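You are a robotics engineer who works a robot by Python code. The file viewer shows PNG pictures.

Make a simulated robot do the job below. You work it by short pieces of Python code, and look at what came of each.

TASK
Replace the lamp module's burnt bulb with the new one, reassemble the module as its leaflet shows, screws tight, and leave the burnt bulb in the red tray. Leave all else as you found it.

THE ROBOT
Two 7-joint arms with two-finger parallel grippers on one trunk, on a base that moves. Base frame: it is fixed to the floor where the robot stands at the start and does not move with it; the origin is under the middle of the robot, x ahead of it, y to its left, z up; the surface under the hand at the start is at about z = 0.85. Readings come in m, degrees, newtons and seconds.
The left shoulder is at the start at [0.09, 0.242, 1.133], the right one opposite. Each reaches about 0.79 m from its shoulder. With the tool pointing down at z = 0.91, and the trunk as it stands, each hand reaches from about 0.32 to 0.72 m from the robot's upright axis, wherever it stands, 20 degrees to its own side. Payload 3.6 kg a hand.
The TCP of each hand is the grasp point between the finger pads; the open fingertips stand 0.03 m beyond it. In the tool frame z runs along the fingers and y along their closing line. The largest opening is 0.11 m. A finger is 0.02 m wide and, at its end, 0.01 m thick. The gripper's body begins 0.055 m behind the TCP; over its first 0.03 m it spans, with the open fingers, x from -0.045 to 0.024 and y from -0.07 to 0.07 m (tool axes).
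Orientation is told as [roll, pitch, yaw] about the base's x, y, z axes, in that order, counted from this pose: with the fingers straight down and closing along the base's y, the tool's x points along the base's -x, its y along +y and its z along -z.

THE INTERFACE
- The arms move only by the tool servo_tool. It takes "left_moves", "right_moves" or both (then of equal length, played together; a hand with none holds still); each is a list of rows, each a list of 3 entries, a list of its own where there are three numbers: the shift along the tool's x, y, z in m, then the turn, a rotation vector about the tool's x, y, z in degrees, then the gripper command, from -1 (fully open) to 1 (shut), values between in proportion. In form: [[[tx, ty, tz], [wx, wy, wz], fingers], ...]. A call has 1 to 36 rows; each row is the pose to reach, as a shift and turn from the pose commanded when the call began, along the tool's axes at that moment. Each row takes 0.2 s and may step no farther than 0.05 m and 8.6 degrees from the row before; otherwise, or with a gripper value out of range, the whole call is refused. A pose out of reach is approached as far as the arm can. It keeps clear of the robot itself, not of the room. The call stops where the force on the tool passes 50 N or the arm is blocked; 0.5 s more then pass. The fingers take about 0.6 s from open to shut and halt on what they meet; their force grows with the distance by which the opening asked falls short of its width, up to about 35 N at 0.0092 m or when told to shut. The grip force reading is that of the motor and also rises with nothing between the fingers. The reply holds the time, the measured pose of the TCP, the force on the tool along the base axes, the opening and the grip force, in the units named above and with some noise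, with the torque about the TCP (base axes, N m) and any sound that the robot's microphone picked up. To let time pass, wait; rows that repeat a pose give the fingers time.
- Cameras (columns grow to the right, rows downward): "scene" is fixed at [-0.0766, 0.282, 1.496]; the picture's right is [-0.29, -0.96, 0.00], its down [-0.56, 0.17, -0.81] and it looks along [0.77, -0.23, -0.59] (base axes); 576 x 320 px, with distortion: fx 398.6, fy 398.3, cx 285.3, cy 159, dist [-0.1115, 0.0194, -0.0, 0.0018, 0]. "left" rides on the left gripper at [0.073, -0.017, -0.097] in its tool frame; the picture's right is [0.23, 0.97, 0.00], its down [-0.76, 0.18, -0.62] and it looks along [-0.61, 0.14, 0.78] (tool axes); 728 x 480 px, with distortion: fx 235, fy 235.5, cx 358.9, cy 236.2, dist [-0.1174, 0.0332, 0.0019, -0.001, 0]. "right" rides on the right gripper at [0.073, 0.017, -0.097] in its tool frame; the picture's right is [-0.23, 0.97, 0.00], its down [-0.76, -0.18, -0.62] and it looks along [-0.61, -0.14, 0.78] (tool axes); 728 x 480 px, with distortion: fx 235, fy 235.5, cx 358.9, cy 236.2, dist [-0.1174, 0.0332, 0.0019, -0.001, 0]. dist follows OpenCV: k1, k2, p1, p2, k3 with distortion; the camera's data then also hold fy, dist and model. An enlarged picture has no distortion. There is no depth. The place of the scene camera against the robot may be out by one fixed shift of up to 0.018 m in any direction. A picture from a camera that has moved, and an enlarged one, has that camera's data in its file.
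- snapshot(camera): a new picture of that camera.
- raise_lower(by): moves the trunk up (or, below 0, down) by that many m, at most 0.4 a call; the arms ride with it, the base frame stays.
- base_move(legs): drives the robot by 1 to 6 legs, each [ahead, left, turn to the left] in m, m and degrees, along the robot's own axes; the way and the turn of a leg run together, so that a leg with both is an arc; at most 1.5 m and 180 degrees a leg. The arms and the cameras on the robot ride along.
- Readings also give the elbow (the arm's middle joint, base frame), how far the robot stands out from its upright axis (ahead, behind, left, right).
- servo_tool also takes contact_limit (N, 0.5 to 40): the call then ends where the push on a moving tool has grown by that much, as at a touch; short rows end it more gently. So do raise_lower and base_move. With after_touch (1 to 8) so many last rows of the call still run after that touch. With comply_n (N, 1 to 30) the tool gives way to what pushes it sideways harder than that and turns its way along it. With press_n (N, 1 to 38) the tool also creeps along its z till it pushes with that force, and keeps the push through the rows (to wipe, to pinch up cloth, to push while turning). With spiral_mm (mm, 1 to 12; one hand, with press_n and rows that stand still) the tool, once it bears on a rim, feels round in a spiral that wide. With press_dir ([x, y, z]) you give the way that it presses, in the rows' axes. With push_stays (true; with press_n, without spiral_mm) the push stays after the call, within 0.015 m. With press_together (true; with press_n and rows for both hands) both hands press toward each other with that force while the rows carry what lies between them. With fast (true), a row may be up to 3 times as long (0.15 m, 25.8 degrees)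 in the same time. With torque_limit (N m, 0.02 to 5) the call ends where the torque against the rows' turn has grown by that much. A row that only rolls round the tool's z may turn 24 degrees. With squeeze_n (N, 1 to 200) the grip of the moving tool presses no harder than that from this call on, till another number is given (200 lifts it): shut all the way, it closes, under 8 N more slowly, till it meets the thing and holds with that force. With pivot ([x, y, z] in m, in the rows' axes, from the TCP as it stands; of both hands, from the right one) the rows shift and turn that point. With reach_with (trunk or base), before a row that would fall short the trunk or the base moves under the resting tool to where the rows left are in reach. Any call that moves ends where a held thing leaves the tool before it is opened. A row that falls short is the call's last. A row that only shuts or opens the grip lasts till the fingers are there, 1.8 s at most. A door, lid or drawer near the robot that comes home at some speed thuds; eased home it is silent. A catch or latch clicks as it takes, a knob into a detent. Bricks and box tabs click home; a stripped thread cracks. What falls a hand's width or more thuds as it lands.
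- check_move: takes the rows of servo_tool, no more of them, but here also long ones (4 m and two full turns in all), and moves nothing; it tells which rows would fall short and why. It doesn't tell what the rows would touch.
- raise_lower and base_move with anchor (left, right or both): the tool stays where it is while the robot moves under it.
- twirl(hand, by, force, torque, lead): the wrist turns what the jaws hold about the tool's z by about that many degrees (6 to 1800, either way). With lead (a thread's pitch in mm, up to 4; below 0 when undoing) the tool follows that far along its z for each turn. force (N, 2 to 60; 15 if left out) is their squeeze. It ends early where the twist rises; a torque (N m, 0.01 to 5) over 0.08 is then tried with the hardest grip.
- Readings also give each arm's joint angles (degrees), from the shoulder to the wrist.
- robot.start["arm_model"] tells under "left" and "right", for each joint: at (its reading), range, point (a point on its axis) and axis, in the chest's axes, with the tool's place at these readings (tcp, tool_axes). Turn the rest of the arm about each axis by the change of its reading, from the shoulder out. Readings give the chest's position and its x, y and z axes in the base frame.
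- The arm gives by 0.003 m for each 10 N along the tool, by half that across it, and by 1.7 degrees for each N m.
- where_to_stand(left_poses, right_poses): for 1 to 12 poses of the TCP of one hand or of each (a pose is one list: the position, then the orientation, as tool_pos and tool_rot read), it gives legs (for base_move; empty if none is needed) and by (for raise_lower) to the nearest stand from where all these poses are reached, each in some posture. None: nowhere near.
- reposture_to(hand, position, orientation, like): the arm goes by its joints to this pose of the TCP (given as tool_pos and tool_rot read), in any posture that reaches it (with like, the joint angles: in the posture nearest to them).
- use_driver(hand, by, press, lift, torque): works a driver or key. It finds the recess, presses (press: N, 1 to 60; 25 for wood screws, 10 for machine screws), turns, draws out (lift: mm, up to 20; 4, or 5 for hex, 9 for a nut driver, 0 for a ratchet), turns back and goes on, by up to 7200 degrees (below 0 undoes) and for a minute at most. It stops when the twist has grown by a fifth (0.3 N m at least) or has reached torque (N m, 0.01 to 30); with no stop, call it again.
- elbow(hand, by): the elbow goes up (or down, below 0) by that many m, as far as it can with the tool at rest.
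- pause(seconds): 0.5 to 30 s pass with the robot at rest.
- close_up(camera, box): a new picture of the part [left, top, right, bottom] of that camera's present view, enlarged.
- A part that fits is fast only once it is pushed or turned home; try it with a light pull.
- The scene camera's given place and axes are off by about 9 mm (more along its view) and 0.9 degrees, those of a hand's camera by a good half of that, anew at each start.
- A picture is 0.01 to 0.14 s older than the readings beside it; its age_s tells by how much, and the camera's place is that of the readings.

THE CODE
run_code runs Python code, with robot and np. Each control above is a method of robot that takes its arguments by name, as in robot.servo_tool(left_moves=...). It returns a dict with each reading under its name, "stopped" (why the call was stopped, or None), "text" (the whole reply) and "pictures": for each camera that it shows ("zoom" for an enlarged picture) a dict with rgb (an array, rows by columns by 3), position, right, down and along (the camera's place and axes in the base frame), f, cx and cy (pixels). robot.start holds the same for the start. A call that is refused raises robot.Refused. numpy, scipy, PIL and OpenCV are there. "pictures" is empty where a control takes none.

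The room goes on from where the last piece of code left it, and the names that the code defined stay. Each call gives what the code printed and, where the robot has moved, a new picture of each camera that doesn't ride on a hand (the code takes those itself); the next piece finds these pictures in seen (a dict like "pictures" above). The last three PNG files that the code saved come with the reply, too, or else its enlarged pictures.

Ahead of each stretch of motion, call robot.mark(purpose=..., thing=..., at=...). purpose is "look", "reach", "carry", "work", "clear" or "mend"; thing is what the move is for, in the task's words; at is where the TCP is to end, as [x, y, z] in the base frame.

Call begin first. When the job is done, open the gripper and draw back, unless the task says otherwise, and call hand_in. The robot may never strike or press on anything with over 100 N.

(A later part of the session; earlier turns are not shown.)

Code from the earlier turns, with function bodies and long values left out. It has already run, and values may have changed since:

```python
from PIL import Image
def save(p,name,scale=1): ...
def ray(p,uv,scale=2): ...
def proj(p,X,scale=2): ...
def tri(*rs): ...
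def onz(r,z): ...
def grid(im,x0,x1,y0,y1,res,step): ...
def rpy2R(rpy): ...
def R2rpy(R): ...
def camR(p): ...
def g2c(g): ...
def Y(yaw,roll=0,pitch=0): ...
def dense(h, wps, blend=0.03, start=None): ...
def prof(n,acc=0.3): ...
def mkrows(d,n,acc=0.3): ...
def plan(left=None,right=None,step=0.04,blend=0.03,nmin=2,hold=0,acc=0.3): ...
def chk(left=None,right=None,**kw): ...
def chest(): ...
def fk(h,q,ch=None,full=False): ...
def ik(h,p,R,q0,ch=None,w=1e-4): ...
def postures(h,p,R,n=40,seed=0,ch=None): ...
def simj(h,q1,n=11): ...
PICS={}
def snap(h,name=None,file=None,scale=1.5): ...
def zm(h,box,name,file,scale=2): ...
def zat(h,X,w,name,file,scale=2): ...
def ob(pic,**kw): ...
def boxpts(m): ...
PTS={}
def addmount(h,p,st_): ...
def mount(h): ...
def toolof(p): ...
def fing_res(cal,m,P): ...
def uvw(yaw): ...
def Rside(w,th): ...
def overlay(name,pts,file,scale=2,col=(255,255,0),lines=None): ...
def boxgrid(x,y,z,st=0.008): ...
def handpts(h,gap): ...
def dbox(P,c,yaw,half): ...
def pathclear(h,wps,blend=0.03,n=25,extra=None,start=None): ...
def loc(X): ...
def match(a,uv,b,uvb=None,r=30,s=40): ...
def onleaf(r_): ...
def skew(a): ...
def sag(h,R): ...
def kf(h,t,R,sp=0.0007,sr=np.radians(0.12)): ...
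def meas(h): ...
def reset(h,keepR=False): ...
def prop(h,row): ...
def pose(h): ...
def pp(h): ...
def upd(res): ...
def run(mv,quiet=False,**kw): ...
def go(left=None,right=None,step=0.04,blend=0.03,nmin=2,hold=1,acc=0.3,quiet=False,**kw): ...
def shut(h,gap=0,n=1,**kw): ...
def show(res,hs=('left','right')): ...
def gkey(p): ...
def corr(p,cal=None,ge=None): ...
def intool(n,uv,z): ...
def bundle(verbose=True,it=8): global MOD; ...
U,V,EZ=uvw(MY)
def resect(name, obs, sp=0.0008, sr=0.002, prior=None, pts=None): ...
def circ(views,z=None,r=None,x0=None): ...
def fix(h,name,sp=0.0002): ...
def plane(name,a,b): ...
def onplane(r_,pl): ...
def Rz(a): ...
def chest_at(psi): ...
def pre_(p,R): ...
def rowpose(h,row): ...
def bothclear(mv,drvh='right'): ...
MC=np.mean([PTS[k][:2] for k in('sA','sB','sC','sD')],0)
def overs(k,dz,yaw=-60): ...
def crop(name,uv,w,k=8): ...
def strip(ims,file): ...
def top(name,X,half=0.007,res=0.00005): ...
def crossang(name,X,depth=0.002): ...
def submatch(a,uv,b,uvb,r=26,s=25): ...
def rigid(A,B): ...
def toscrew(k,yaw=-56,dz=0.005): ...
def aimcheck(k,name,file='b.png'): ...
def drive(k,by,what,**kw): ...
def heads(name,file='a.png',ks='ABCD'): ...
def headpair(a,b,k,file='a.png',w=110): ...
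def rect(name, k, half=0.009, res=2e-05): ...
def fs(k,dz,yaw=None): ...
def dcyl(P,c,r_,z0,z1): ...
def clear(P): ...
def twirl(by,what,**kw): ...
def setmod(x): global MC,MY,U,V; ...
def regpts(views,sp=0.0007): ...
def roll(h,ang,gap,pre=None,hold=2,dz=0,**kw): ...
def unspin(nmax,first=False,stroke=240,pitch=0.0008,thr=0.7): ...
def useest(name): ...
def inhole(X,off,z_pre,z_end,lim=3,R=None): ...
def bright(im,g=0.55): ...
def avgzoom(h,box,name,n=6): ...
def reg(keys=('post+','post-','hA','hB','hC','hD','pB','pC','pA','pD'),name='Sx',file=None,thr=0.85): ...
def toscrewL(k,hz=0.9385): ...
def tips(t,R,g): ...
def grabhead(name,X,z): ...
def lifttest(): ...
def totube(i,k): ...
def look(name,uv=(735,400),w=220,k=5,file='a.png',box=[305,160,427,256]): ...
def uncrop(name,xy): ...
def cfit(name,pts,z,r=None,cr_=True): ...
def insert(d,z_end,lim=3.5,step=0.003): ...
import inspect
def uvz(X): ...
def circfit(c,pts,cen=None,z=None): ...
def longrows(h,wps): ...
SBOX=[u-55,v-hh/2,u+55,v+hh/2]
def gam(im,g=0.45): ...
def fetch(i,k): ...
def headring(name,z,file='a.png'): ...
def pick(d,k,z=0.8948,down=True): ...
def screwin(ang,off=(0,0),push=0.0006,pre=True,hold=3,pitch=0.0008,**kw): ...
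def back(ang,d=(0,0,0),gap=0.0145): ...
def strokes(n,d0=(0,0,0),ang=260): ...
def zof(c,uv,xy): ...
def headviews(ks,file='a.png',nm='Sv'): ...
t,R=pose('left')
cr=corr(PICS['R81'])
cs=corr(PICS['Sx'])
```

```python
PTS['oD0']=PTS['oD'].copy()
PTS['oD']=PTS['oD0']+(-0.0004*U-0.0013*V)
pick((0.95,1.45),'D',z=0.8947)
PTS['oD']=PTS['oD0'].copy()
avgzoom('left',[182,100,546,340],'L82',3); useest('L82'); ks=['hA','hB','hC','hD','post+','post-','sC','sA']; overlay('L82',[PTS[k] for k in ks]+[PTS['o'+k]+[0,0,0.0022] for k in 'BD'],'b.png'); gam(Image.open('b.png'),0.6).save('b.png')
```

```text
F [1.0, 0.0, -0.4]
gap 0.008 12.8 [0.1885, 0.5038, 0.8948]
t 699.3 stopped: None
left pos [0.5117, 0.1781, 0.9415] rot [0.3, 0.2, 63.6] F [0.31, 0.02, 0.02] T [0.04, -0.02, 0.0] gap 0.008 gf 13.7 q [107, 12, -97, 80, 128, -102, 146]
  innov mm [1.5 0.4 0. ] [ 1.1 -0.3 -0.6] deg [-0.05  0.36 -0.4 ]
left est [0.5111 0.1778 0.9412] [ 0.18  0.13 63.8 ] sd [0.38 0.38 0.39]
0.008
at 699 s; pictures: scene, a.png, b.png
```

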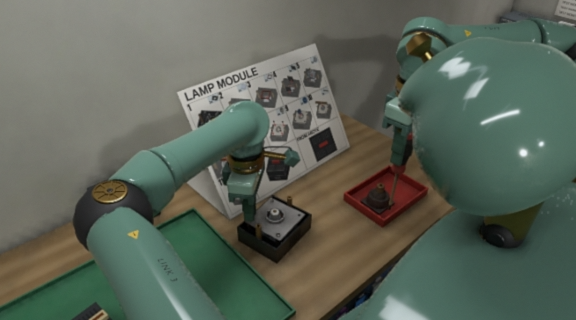

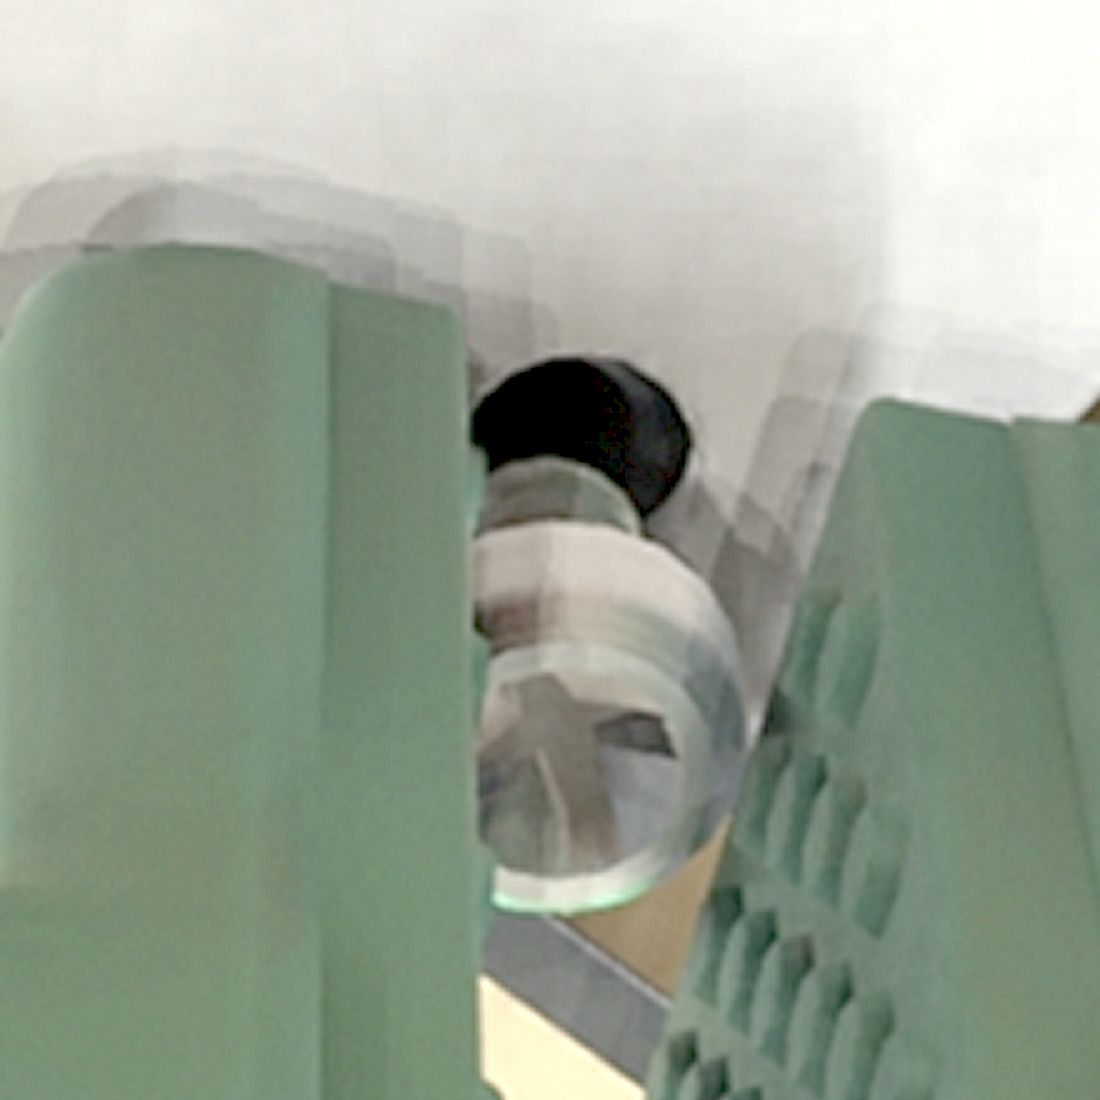

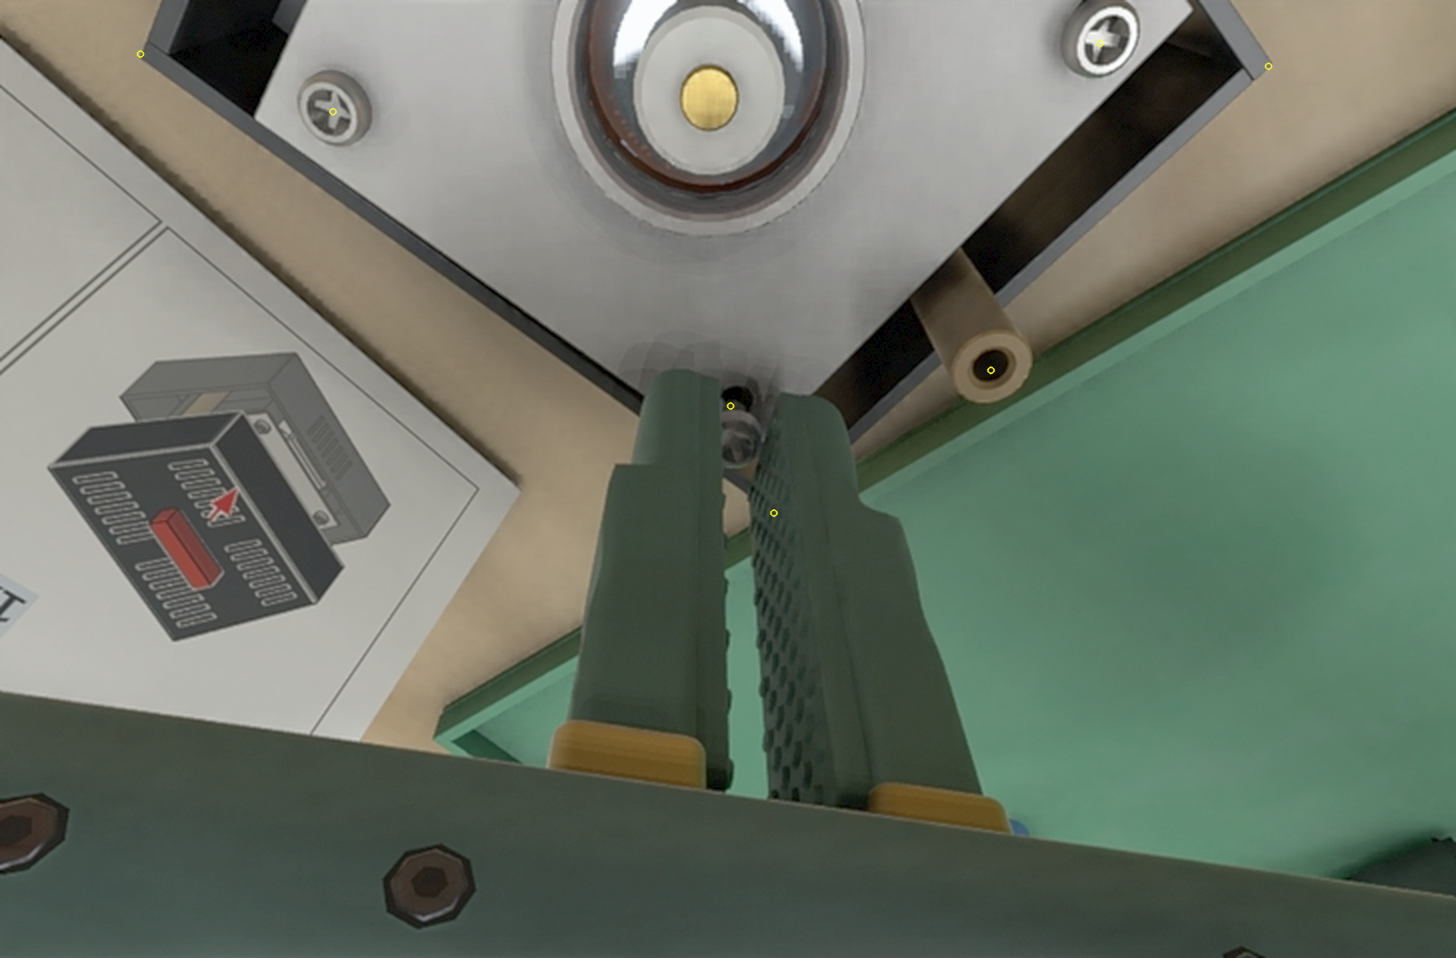

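```python
t,R=pose('left')
a=cfit('Lh',[(473,410),(510,375),(570,357),(625,362),(670,392),(693,440),(683,485),(647,520)],t[2]-0.899)
h=cfit('Lh',[(490,660),(555,641),(625,655),(690,705),(715,780),(695,850),(635,898),(565,913),(497,905)],0.0268)
e=cfit('Lh',[(490,470),(520,459),(555,456),(595,470),(628,498),(641,530)],0.0382,2.36)
o=cfit('Lh',[(590,360),(618,385),(632,420),(625,452),(612,473)],t[2]-0.897,2.6)
print('standoff from plate hole',(R.T@(0.0004*U+0.0013*V))[:2]*1000)
```

```text
c [0.39 0.63] r 2.82 res 0.15
c [-0.14 -0.13] r 3.7 res 0.08
c [-0.11 -0.21] r 2.36 res 0.06
c [-0.31 -0.46] r 2.6 res 0.09
standoff from plate hole [-0.9637 -0.9598]
at 699 s; pictures: none, as the robot has not moved
```

```python
def insert2(d1,d2,lim=3):
    t,R=pose('left'); a=(t+R@np.r_[np.array(d1)/1000,0])[:2]; b=(t+R@np.r_[np.array(d2)/1000,0])[:2]
    return go(left=[([*a,t[2]-0.0015],R),([*a,0.9366],R),([*b,0.9362],R),([*b,0.931],R)],step=0.0013,blend=0.0003,contact_limit=lim,acc=0.1)
res=insert2((0.35,0.55),(-0.35,-0.3)); look('Lh2',file='a.png',k=4); pp('left')
p=zat('right',np.r_[MC,0.895],122,'R83','b.png'); useest('R83'); gam(Image.open('b.png'),0.6).save('b.png')
```

```text
t 701.5 stopped: stopped in row 9 (left hand): the force on the tool changed by as much as was asked; the commanded pose now lies on the row's line, as far along as the tool got
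left pos [0.5105, 0.1784, 0.9351] rot [0.2, 0.3, 63.6] F [-0.3, -1.2, -0.4] T [-0.03, -0.02, 0.01] gap 0.008 gf 12.9 q [106, 12, -98, 80, 127, -102, 146]
  | stopped in row 9 (left hand): the force on the tool changed by as much as was asked; the commanded pose now lies on the row's line, as far along as the tool got
left est [0.5115 0.1783 0.9347] [ 0.17  0.26 63.63] sd [0.49 0.49 0.49]
left est [0.5115 0.1783 0.9347] [ 0.17  0.26 63.63] sd [0.49 0.49 0.49]
at 702 s; pictures: scene, a.png, b.png
```

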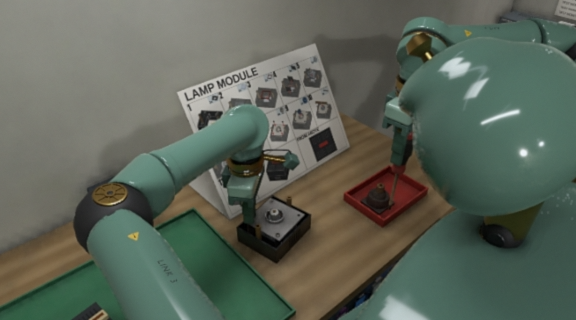

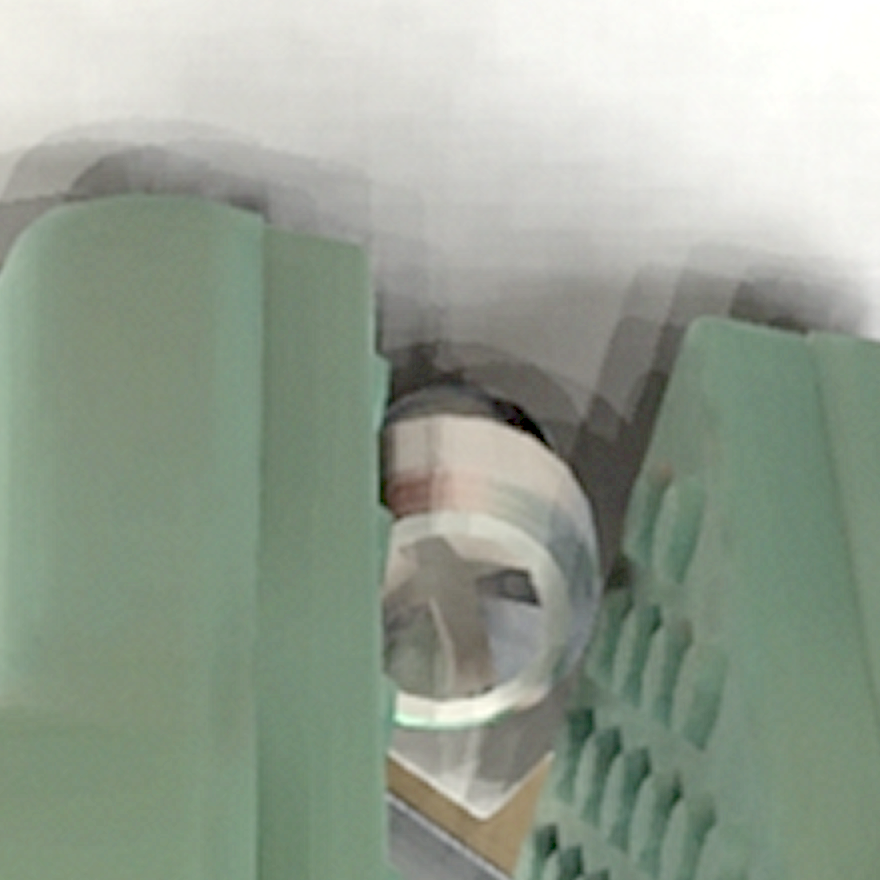

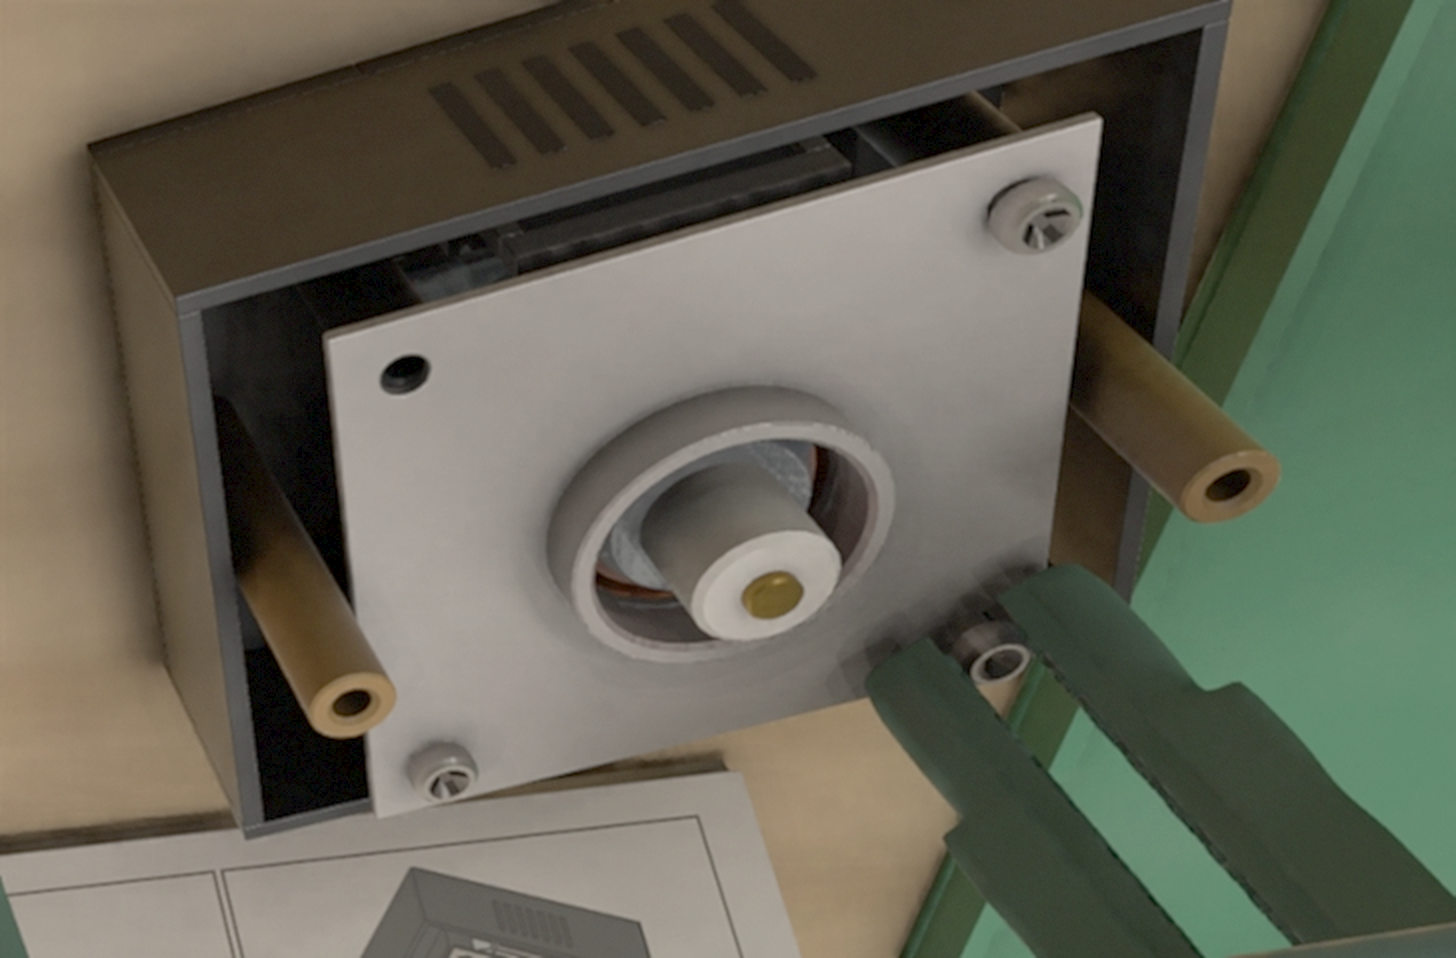

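```python
reg(keys=('post+','post-','hA','hB','hC','hD'),file='b.png')
cr=resect('R83',{'post+':(352,703),'post-':(1229,485),'hB':(177,299),'hA':(244,838),'hC':(1230,4)},prior=pose('right'),sp=0.001)
t,R=pose('left'); 
print('headD',zof(cr,(1000,663),PTS['sD']),'holeB',uvz(onz(ray(cr,(405,374)),0.8996)),'tcp',uvz(t))
c=corr(PICS['Lh2']); 
uvh=uncrop('Lh2',(447,620)); print(tri(ray(c,uvh),ray(cr,(1000,663))), uvz(tri(ray(c,uvh),ray(cr,(1000,663)))[0]))
p=avgzoom('right',[0,0,728,480],'Rtmp',1)
u,v=proj(corr(PICS['R80']),PTS['sD'],1)[0]; print(u,v)
zat('right',PTS['sD'],122,'R84',None); useest('R84'); uv=proj(corr(PICS['R84']),PTS['sD'])[0]; gam(crop('R84',uv,240,4),0.55).save('a.png')
```

```text
module shift mm [0.07 4.43] turn 3.04 ['post+', 'post-', 'hB', 'hD'] res 0.13
R83 err mm [-0.1  0.5  0.9] deg [0.03 0.01 0.15] res 1.8 tcp [ 0.4393 -0.1042  1.0779] [-0.11 -0.23 29.86]
headD (np.float64(0.9067), np.float64(0.29)) holeB [ 37.2838 -35.8106   0.8996] tcp [-35.3201  35.4599   0.9347]
(array([0.5115, 0.1792, 0.9065]), [np.float64(0.3), np.float64(0.3)]) [-36.0103  35.9169   0.9065]
516.1349199429106 239.69687737249572
at 702 s; pictures: b.png, a.png
```

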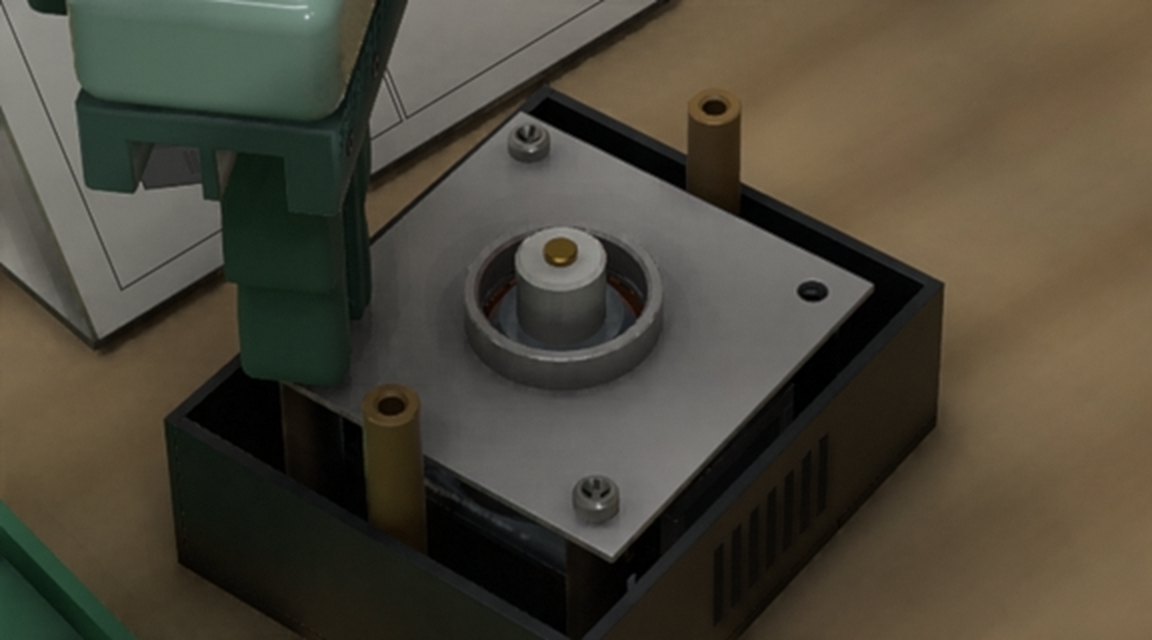

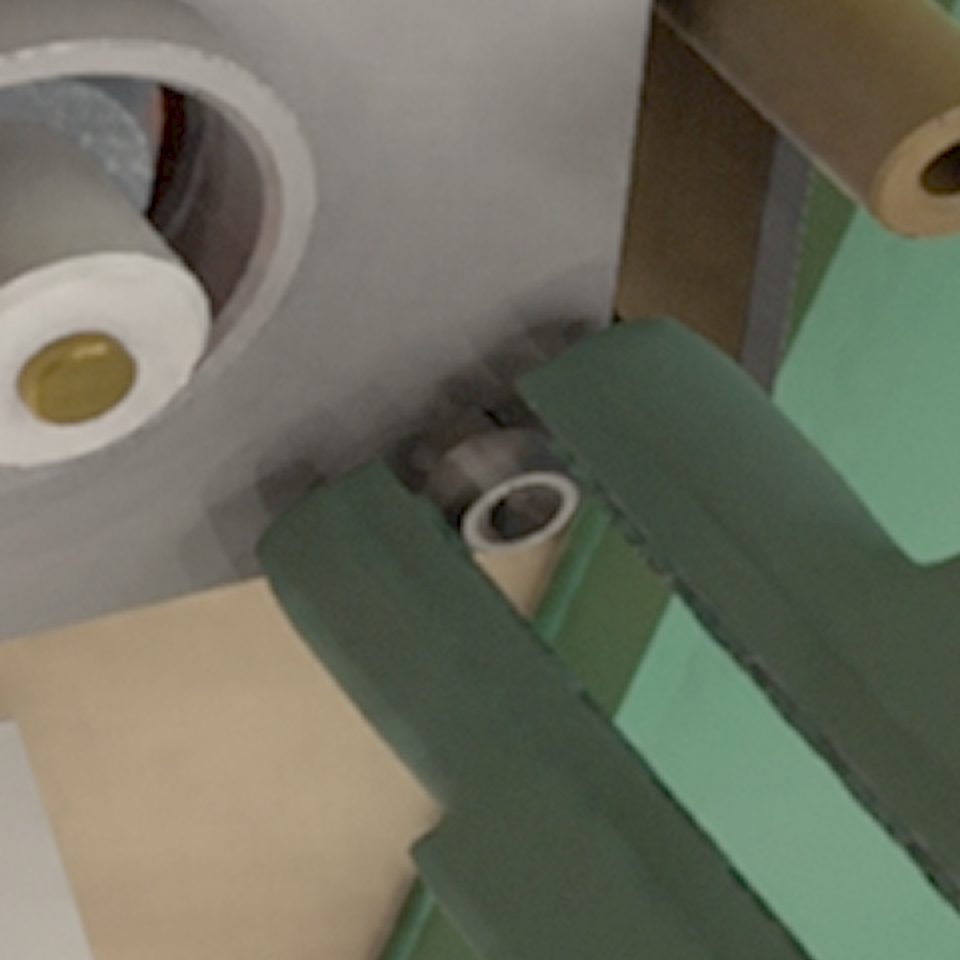

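```python
robot.mark(purpose='work',thing='screw D, turn it in by hand',at=[*PTS['oD'][:2],0.9312])
res=screwin(260,off=(-0.1,0),push=0.0007,pre=False)
if not res['stopped']: strokes(3,(0,0,0))
look('Lh2',file='a.png',k=4); reg(keys=('post+','post-','hA','hB','hC','hD'),file='b.png'); headviews('ABCD',file='c.png')
```

```text
in 260 t 705.0 z 0.9334 pos [0.5115, 0.1773, 0.9328] yaw 163.9 F [0.08, -0.29, 2.25] T [0.04, 0.02, -0.01] gap 0.008 gf 12.4 []
in 260 t 712.3 z 0.9328 pos [0.511, 0.177, 0.9314] yaw 163.9 F [0.44, 0.11, 0.3] T [0.01, -0.05, 0.0] gap 0.0084 gf 15.6 []
in 260 t 719.6 z 0.9322 pos [0.5114, 0.1773, 0.9324] yaw 164.0 F [0.4, 1.77, 1.99] T [0.02, -0.02, -0.01] gap 0.0076 gf 27.5 []
in 260 t 726.9 z 0.9317 pos [0.5118, 0.1773, 0.9304] yaw 164.0 F [0.4, 0.82, 1.84] T [-0.02, 0.02, 0.02] gap 0.0078 gf 15.7 []
module shift mm [-1.78  3.13] turn 1.05 ['post+', 'post-', 'hB', 'hD'] res 0.06
at 727 s; pictures: scene, a.png, b.png, c.png
```

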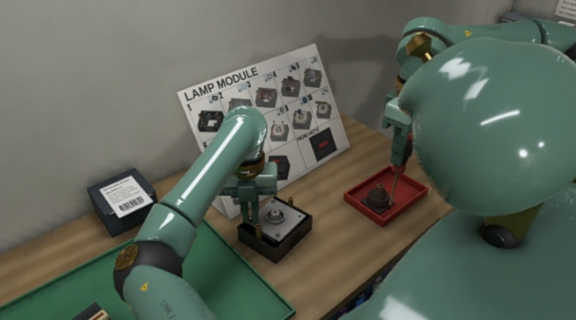

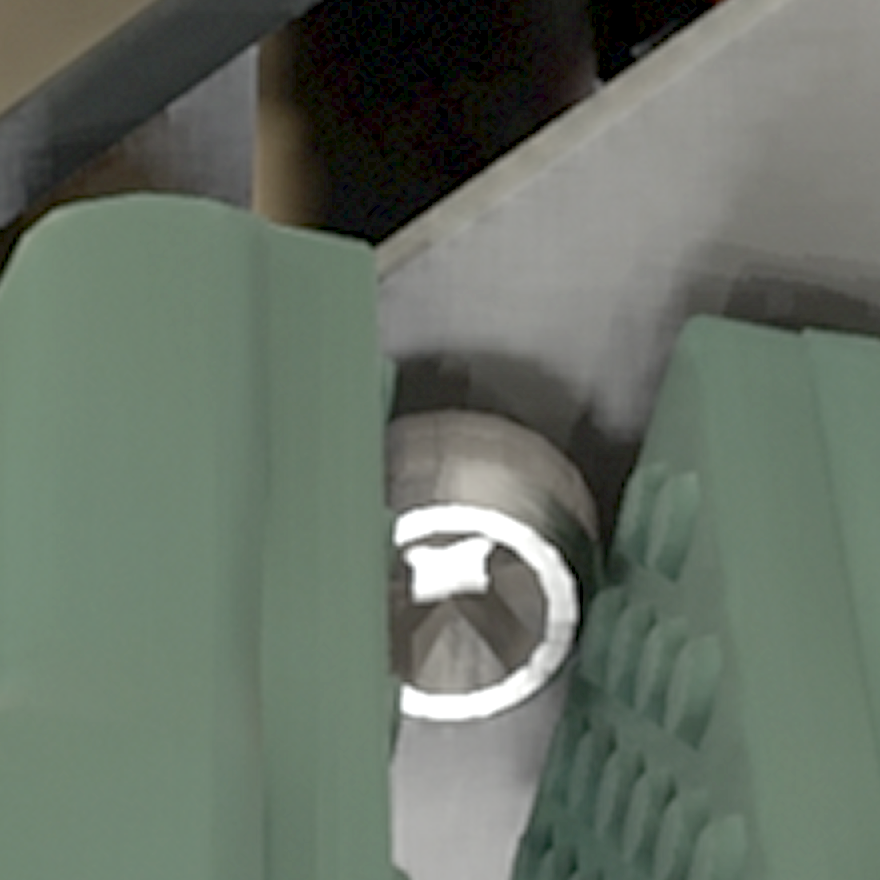

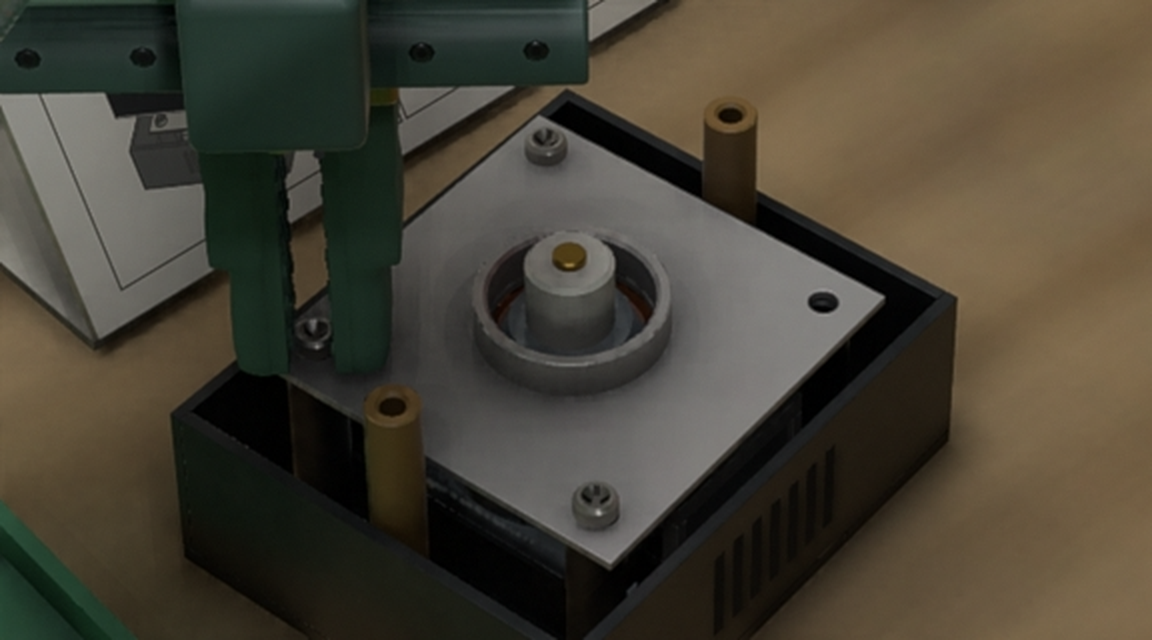

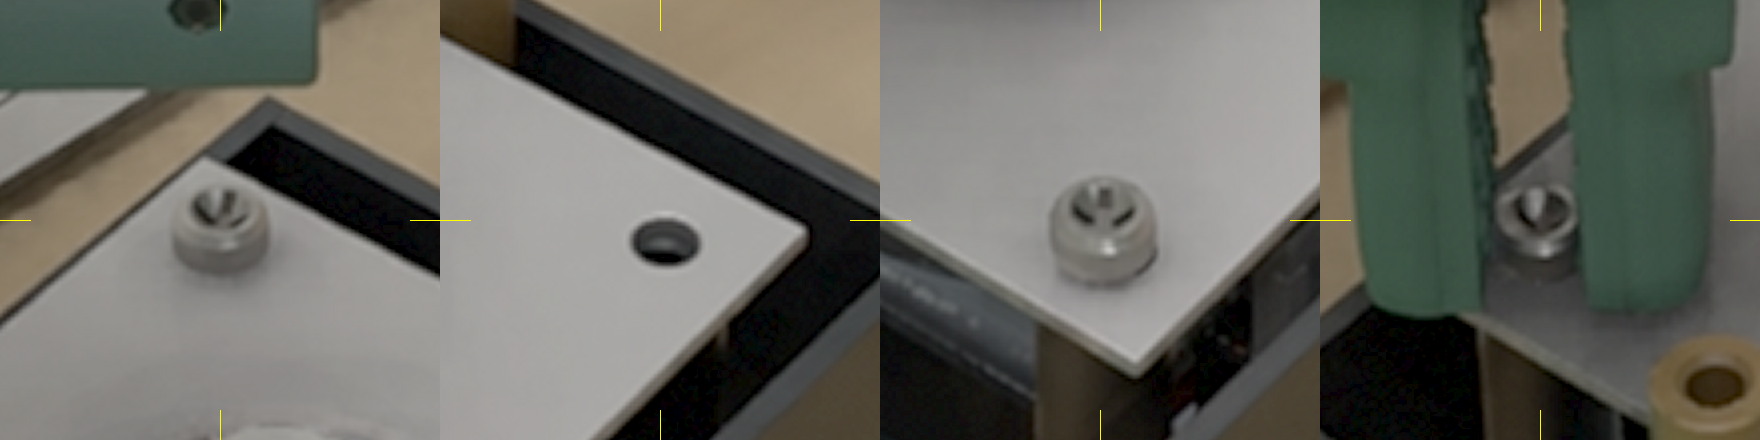

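```python
robot.mark(purpose='clear',thing='screw D, started in its thread',at=pose('left')[0].tolist())
shut('left',0.016,quiet=True)
fetch(3,'B'); t,R=pose('left'); d=headring('Lf',t[2]-0.8676)
reg(keys=('post+','post-','hA','hB','hC','hD'),file='b.png')
p=zat('right',np.r_[MC,0.895],122,'R85',None); useest('R85'); overlay('R85',[PTS[k] for k in ['hA','hB','hC','hD','post+','post-','pA','pB','pC','pD','sC','sA','sD']],'c.png'); gam(Image.open('c.png'),0.6).save('c.png')
```

```text
t 732.5 stopped: None
left pos [0.1585, 0.5667, 0.902] rot [0.2, -0.1, -66.7] F [0.4, 0.2, 0.1] T [0.02, 0.01, 0.01] gap 0.0154 gf 0.0 q [90, 107, -89, 122, 116, -96, -38]
  innov mm [-1.3 -2.3 -1. ] [-1.3 -0.3  0.3] deg [-0.01 -0.22  0.3 ]
left est [0.1582 0.5673 0.9024] [  0.1   -0.05 -66.76] sd [0.42 0.42 0.44]
c [2.2  1.98] r 3.57 res 0.09
module shift mm [-1.76  3.12] turn 0.99 ['post+', 'post-', 'hA', 'hB', 'hD'] res 0.17
at 733 s; pictures: scene, a.png, b.png, c.png
```

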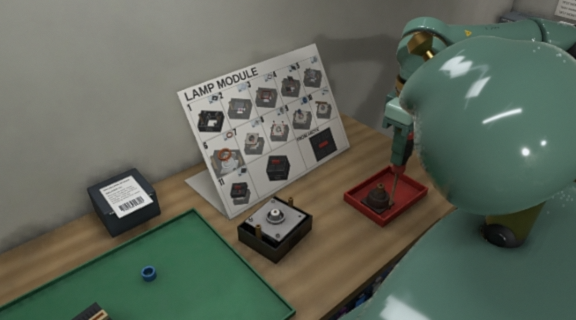

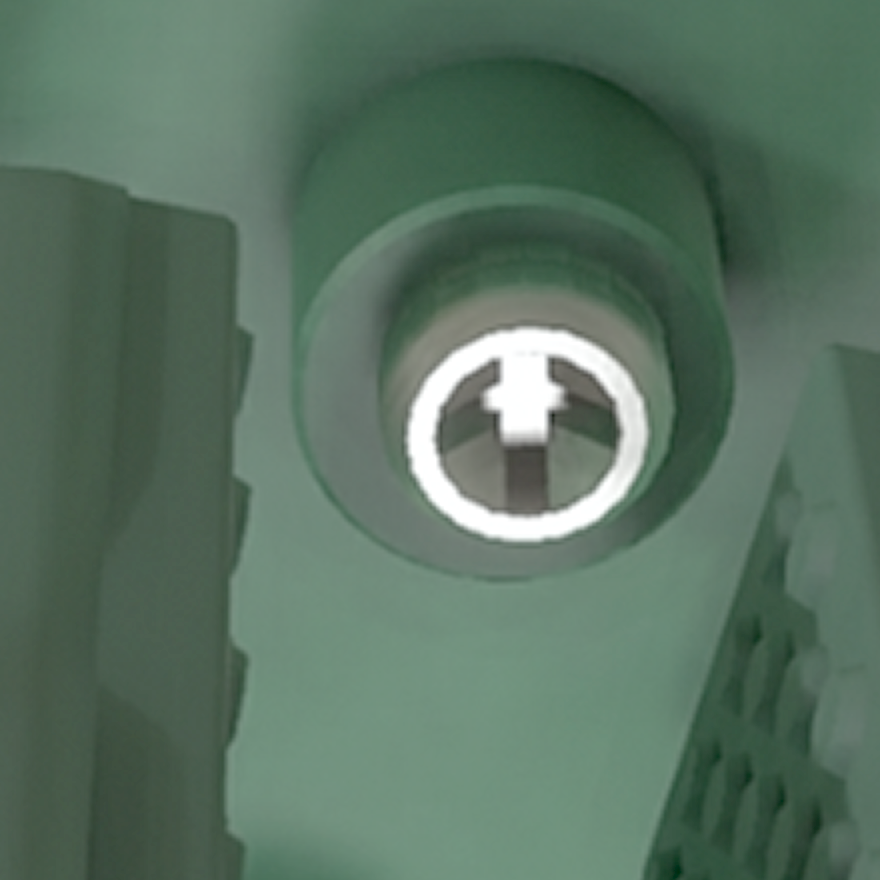

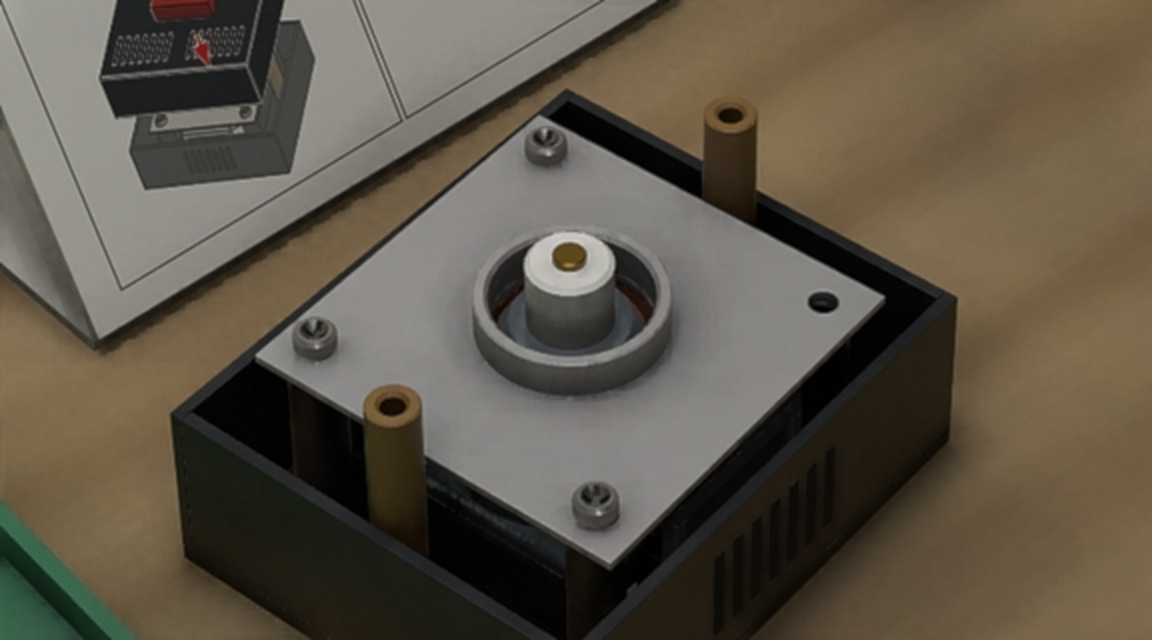

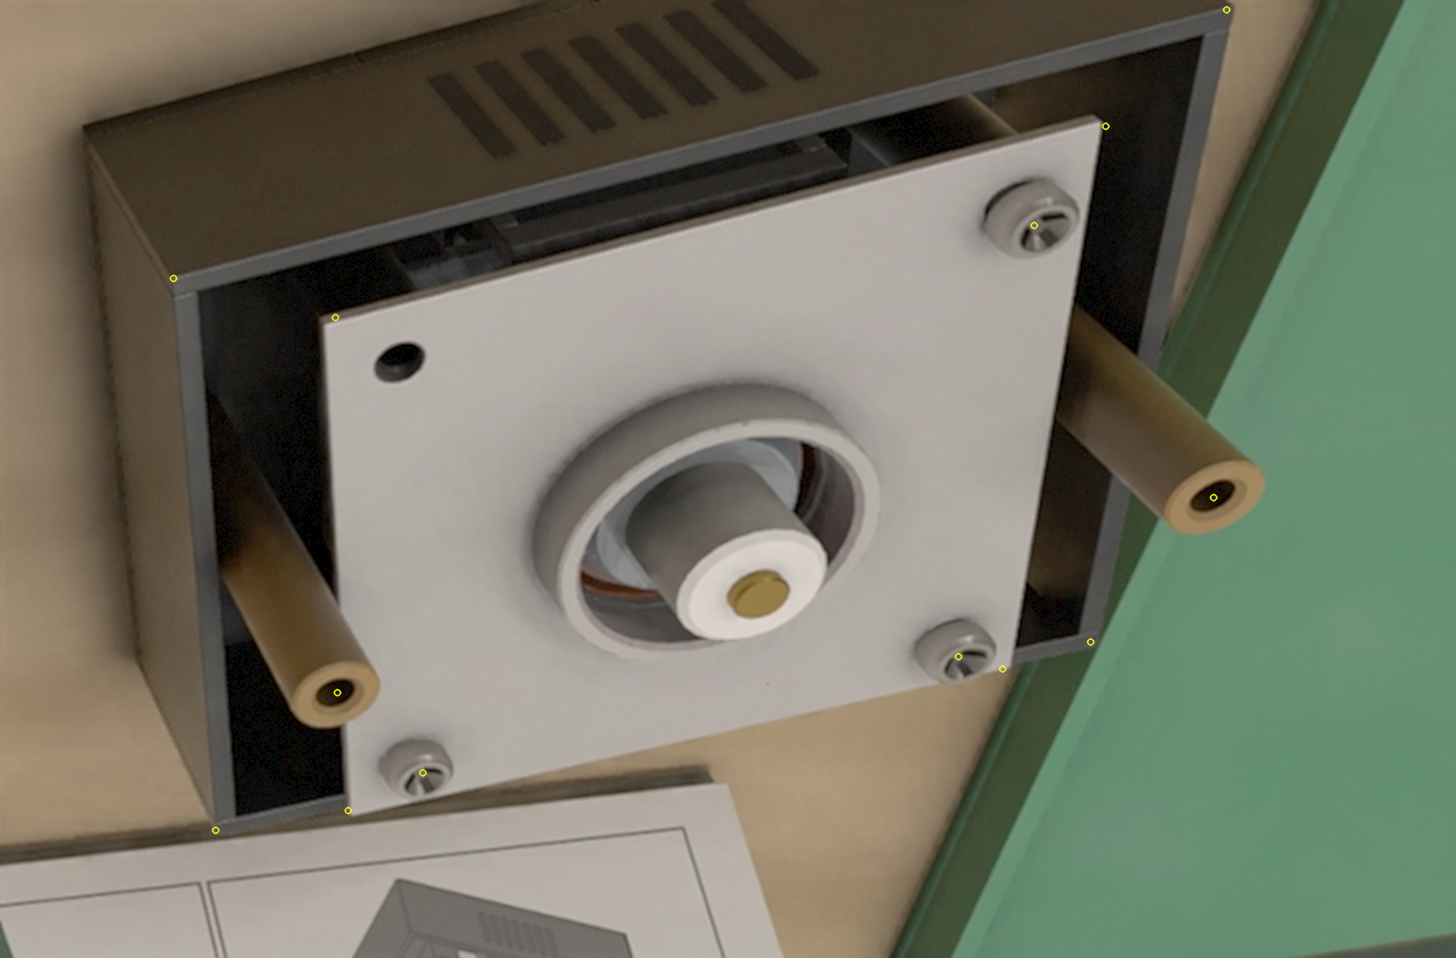

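```python
pick((2.2,1.8),'B',z=0.8946)
avgzoom('left',[182,100,546,340],'L86',3); useest('L86'); ks=['hA','hB','hC','hD','post+','post-','sC','sA','sD']; overlay('L86',[PTS[k] for k in ks]+[PTS['o'+k]+[0,0,0.0022] for k in 'B'],'b.png'); gam(Image.open('b.png'),0.6).save('b.png')
```

```text
F [-0.4, 0.3, 0.3]
gap 0.0075 15.7 [0.1597, 0.5696, 0.8961]
t 741.0 stopped: None
left pos [0.4922, 0.0782, 0.9394] rot [0.3, 0.1, 64.2] F [0.33, -0.62, -0.16] T [-0.05, 0.01, -0.01] gap 0.0075 gf 15.3 q [106, -1, -97, 77, 128, -102, 157]
  innov mm [-0.1  0.6 -2.1] [-0.9  0.3 -0.7] deg [0.04 0.31 0.2 ]
left est [0.4922 0.078  0.9401] [ 0.21  0.07 64.15] sd [0.39 0.38 0.41]
0.0075
at 741 s; pictures: scene, a.png, b.png
```

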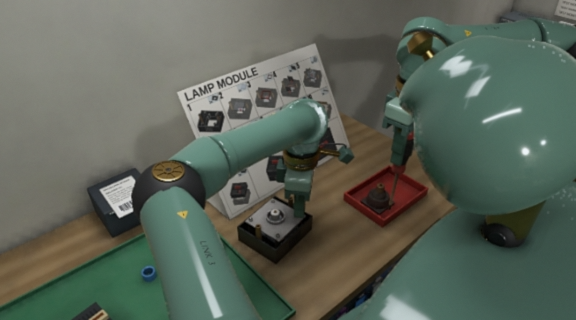

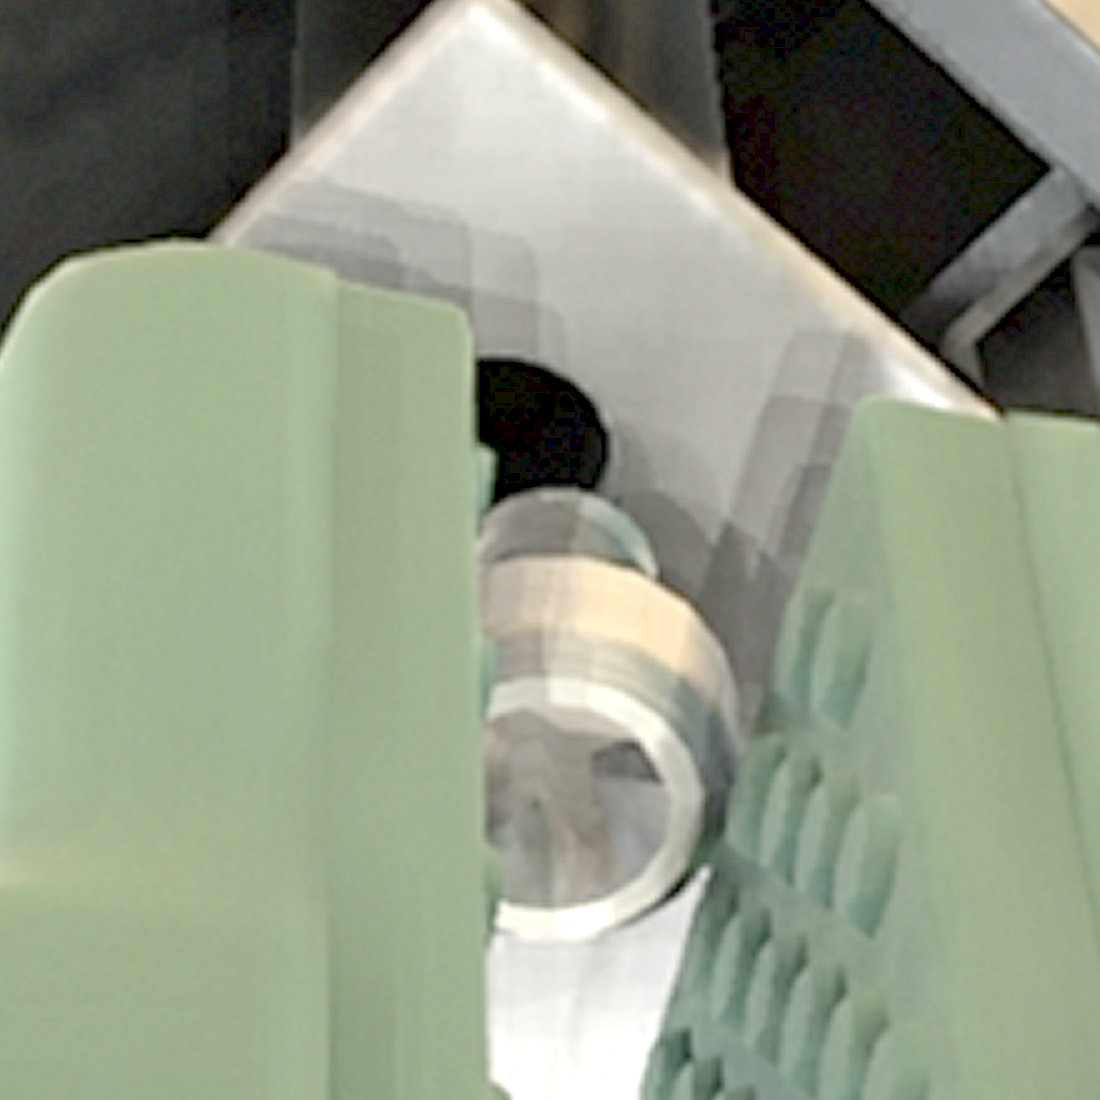

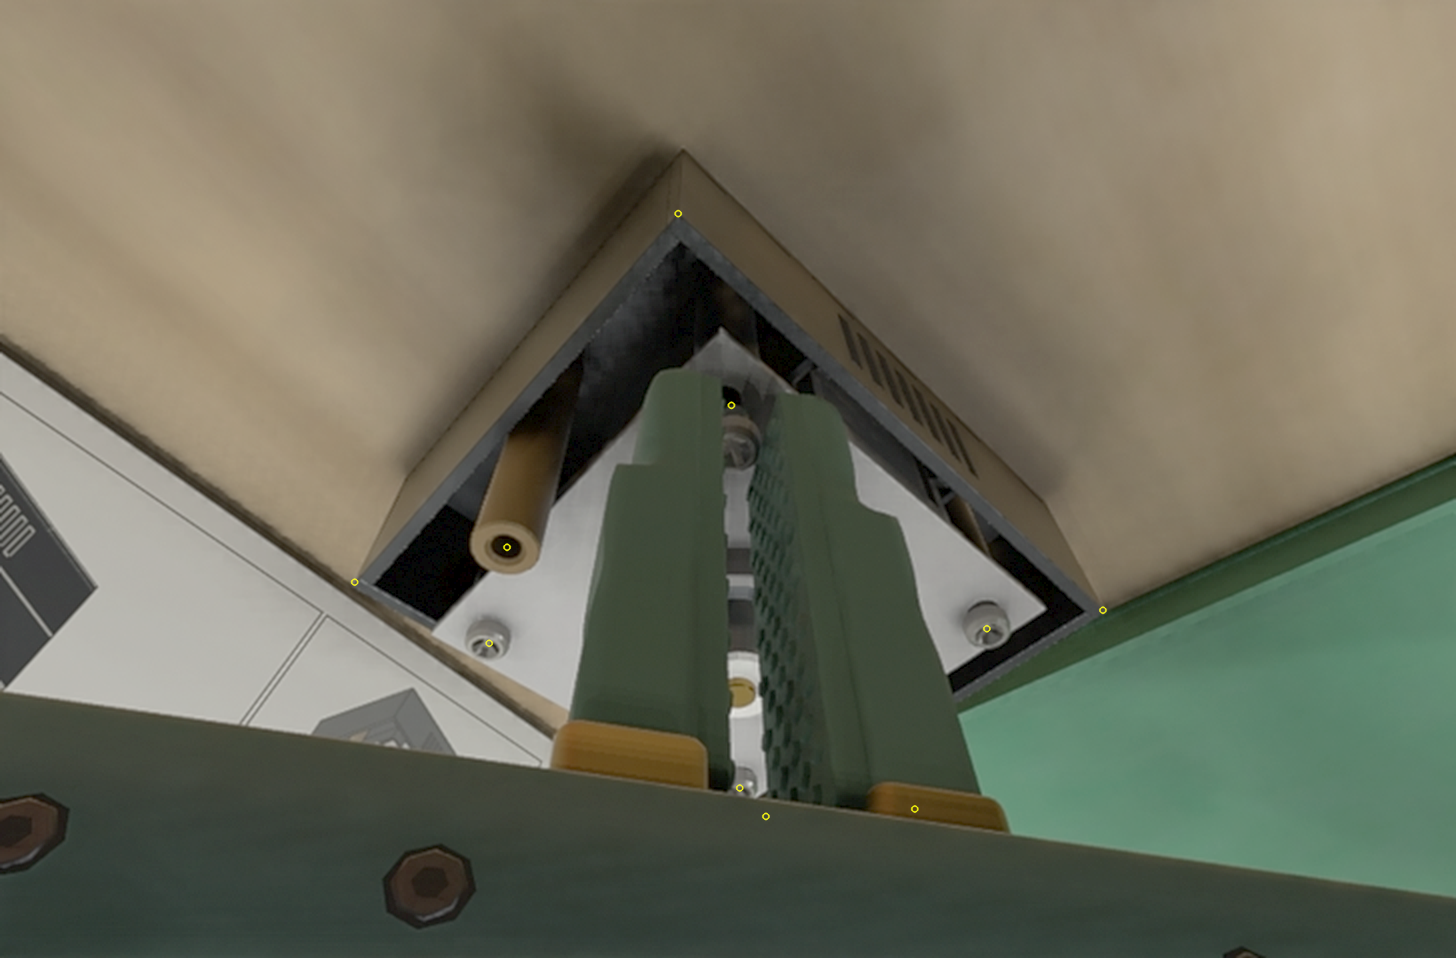

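```python
c=resect('L86',{'hA':(356,585),'hB':(678,215),'hC':(1102,612),'post+':(506,547)},prior=pose('left'),sp=0.001)
t,R=c['tt'],c['tR']
a=cfit('Lh',[(478,358),(520,359),(565,377),(597,408),(609,445),(598,487)],t[2]-0.899,2.8)
h=cfit('Lh',[(488,693),(550,676),(615,688),(675,735),(703,810),(685,875),(630,922),(560,942),(498,932)],0.0268)
e=cfit('Lh',[(488,518),(525,494),(565,489),(605,501),(640,532),(657,572)],0.0382,2.36)
print('standoff',(R.T@(PTS['oB']-t))[:2]*1000,'plate hole pred',(R.T@(PTS['oB']+0.0013*U+0.0002*V-t))[:2]*1000)
```

```text
L86 err mm [ 0.6 -0.5  0.4] deg [-0.02 -0.07 -0.11] res 1.1 tcp [0.4921 0.0777 0.94  ] [ 0.19  0.1  64.14]
c [ 0.44 -1.53] r 2.8 res 0.07
c [-0.99 -0.11] r 3.61 res 0.07
c [-0.94  0.36] r 2.36 res 0.1
standoff [-0.1706 -0.3409] plate hole pred [ 0.3068 -1.5665]
at 741 s; pictures: none, as the robot has not moved
```

```python
res=insert2((1.1,-1.35),(0.85,-0.7)); look('Lh2',file='a.png',k=4); pp('left')
reg(keys=('post+','post-','hA','hB','hC','hD'))
p=zat('right',np.r_[MC,0.895],122,'R87',None); useest('R87'); overlay('R87',[PTS[k] for k in ['hA','hB','hC','hD','post+','post-']]+[PTS['sB']+[0,0,0.0033]],'c.png'); gam(Image.open('c.png'),0.6).save('c.png')
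```

```text
t 742.3 stopped: stopped in row 4 (left hand): the force on the tool changed by as much as was asked; the commanded pose now lies on the row's line, as far along as the tool got
left pos [0.4925, 0.0755, 0.9386] rot [0.2, 0.1, 64.2] F [-0.2, -0.4, 0.2] T [-0.02, 0.0, 0.02] gap 0.0075 gf 16.2 q [106, -1, -97, 77, 128, -102, 156]
  | stopped in row 4 (left hand): the force on the tool changed by as much as was asked; the commanded pose now lies on the row's line, as far along as the tool got
left est [0.4928 0.0765 0.9388] [ 0.2   0.05 64.21] sd [0.49 0.49 0.49]
left est [0.4928 0.0765 0.9388] [ 0.2   0.05 64.21] sd [0.49 0.49 0.49]
module shift mm [-1.82  3.12] turn 0.98 ['post-', 'hA', 'hB', 'hD'] res 0.22
at 742 s; pictures: scene, a.png, c.png
```

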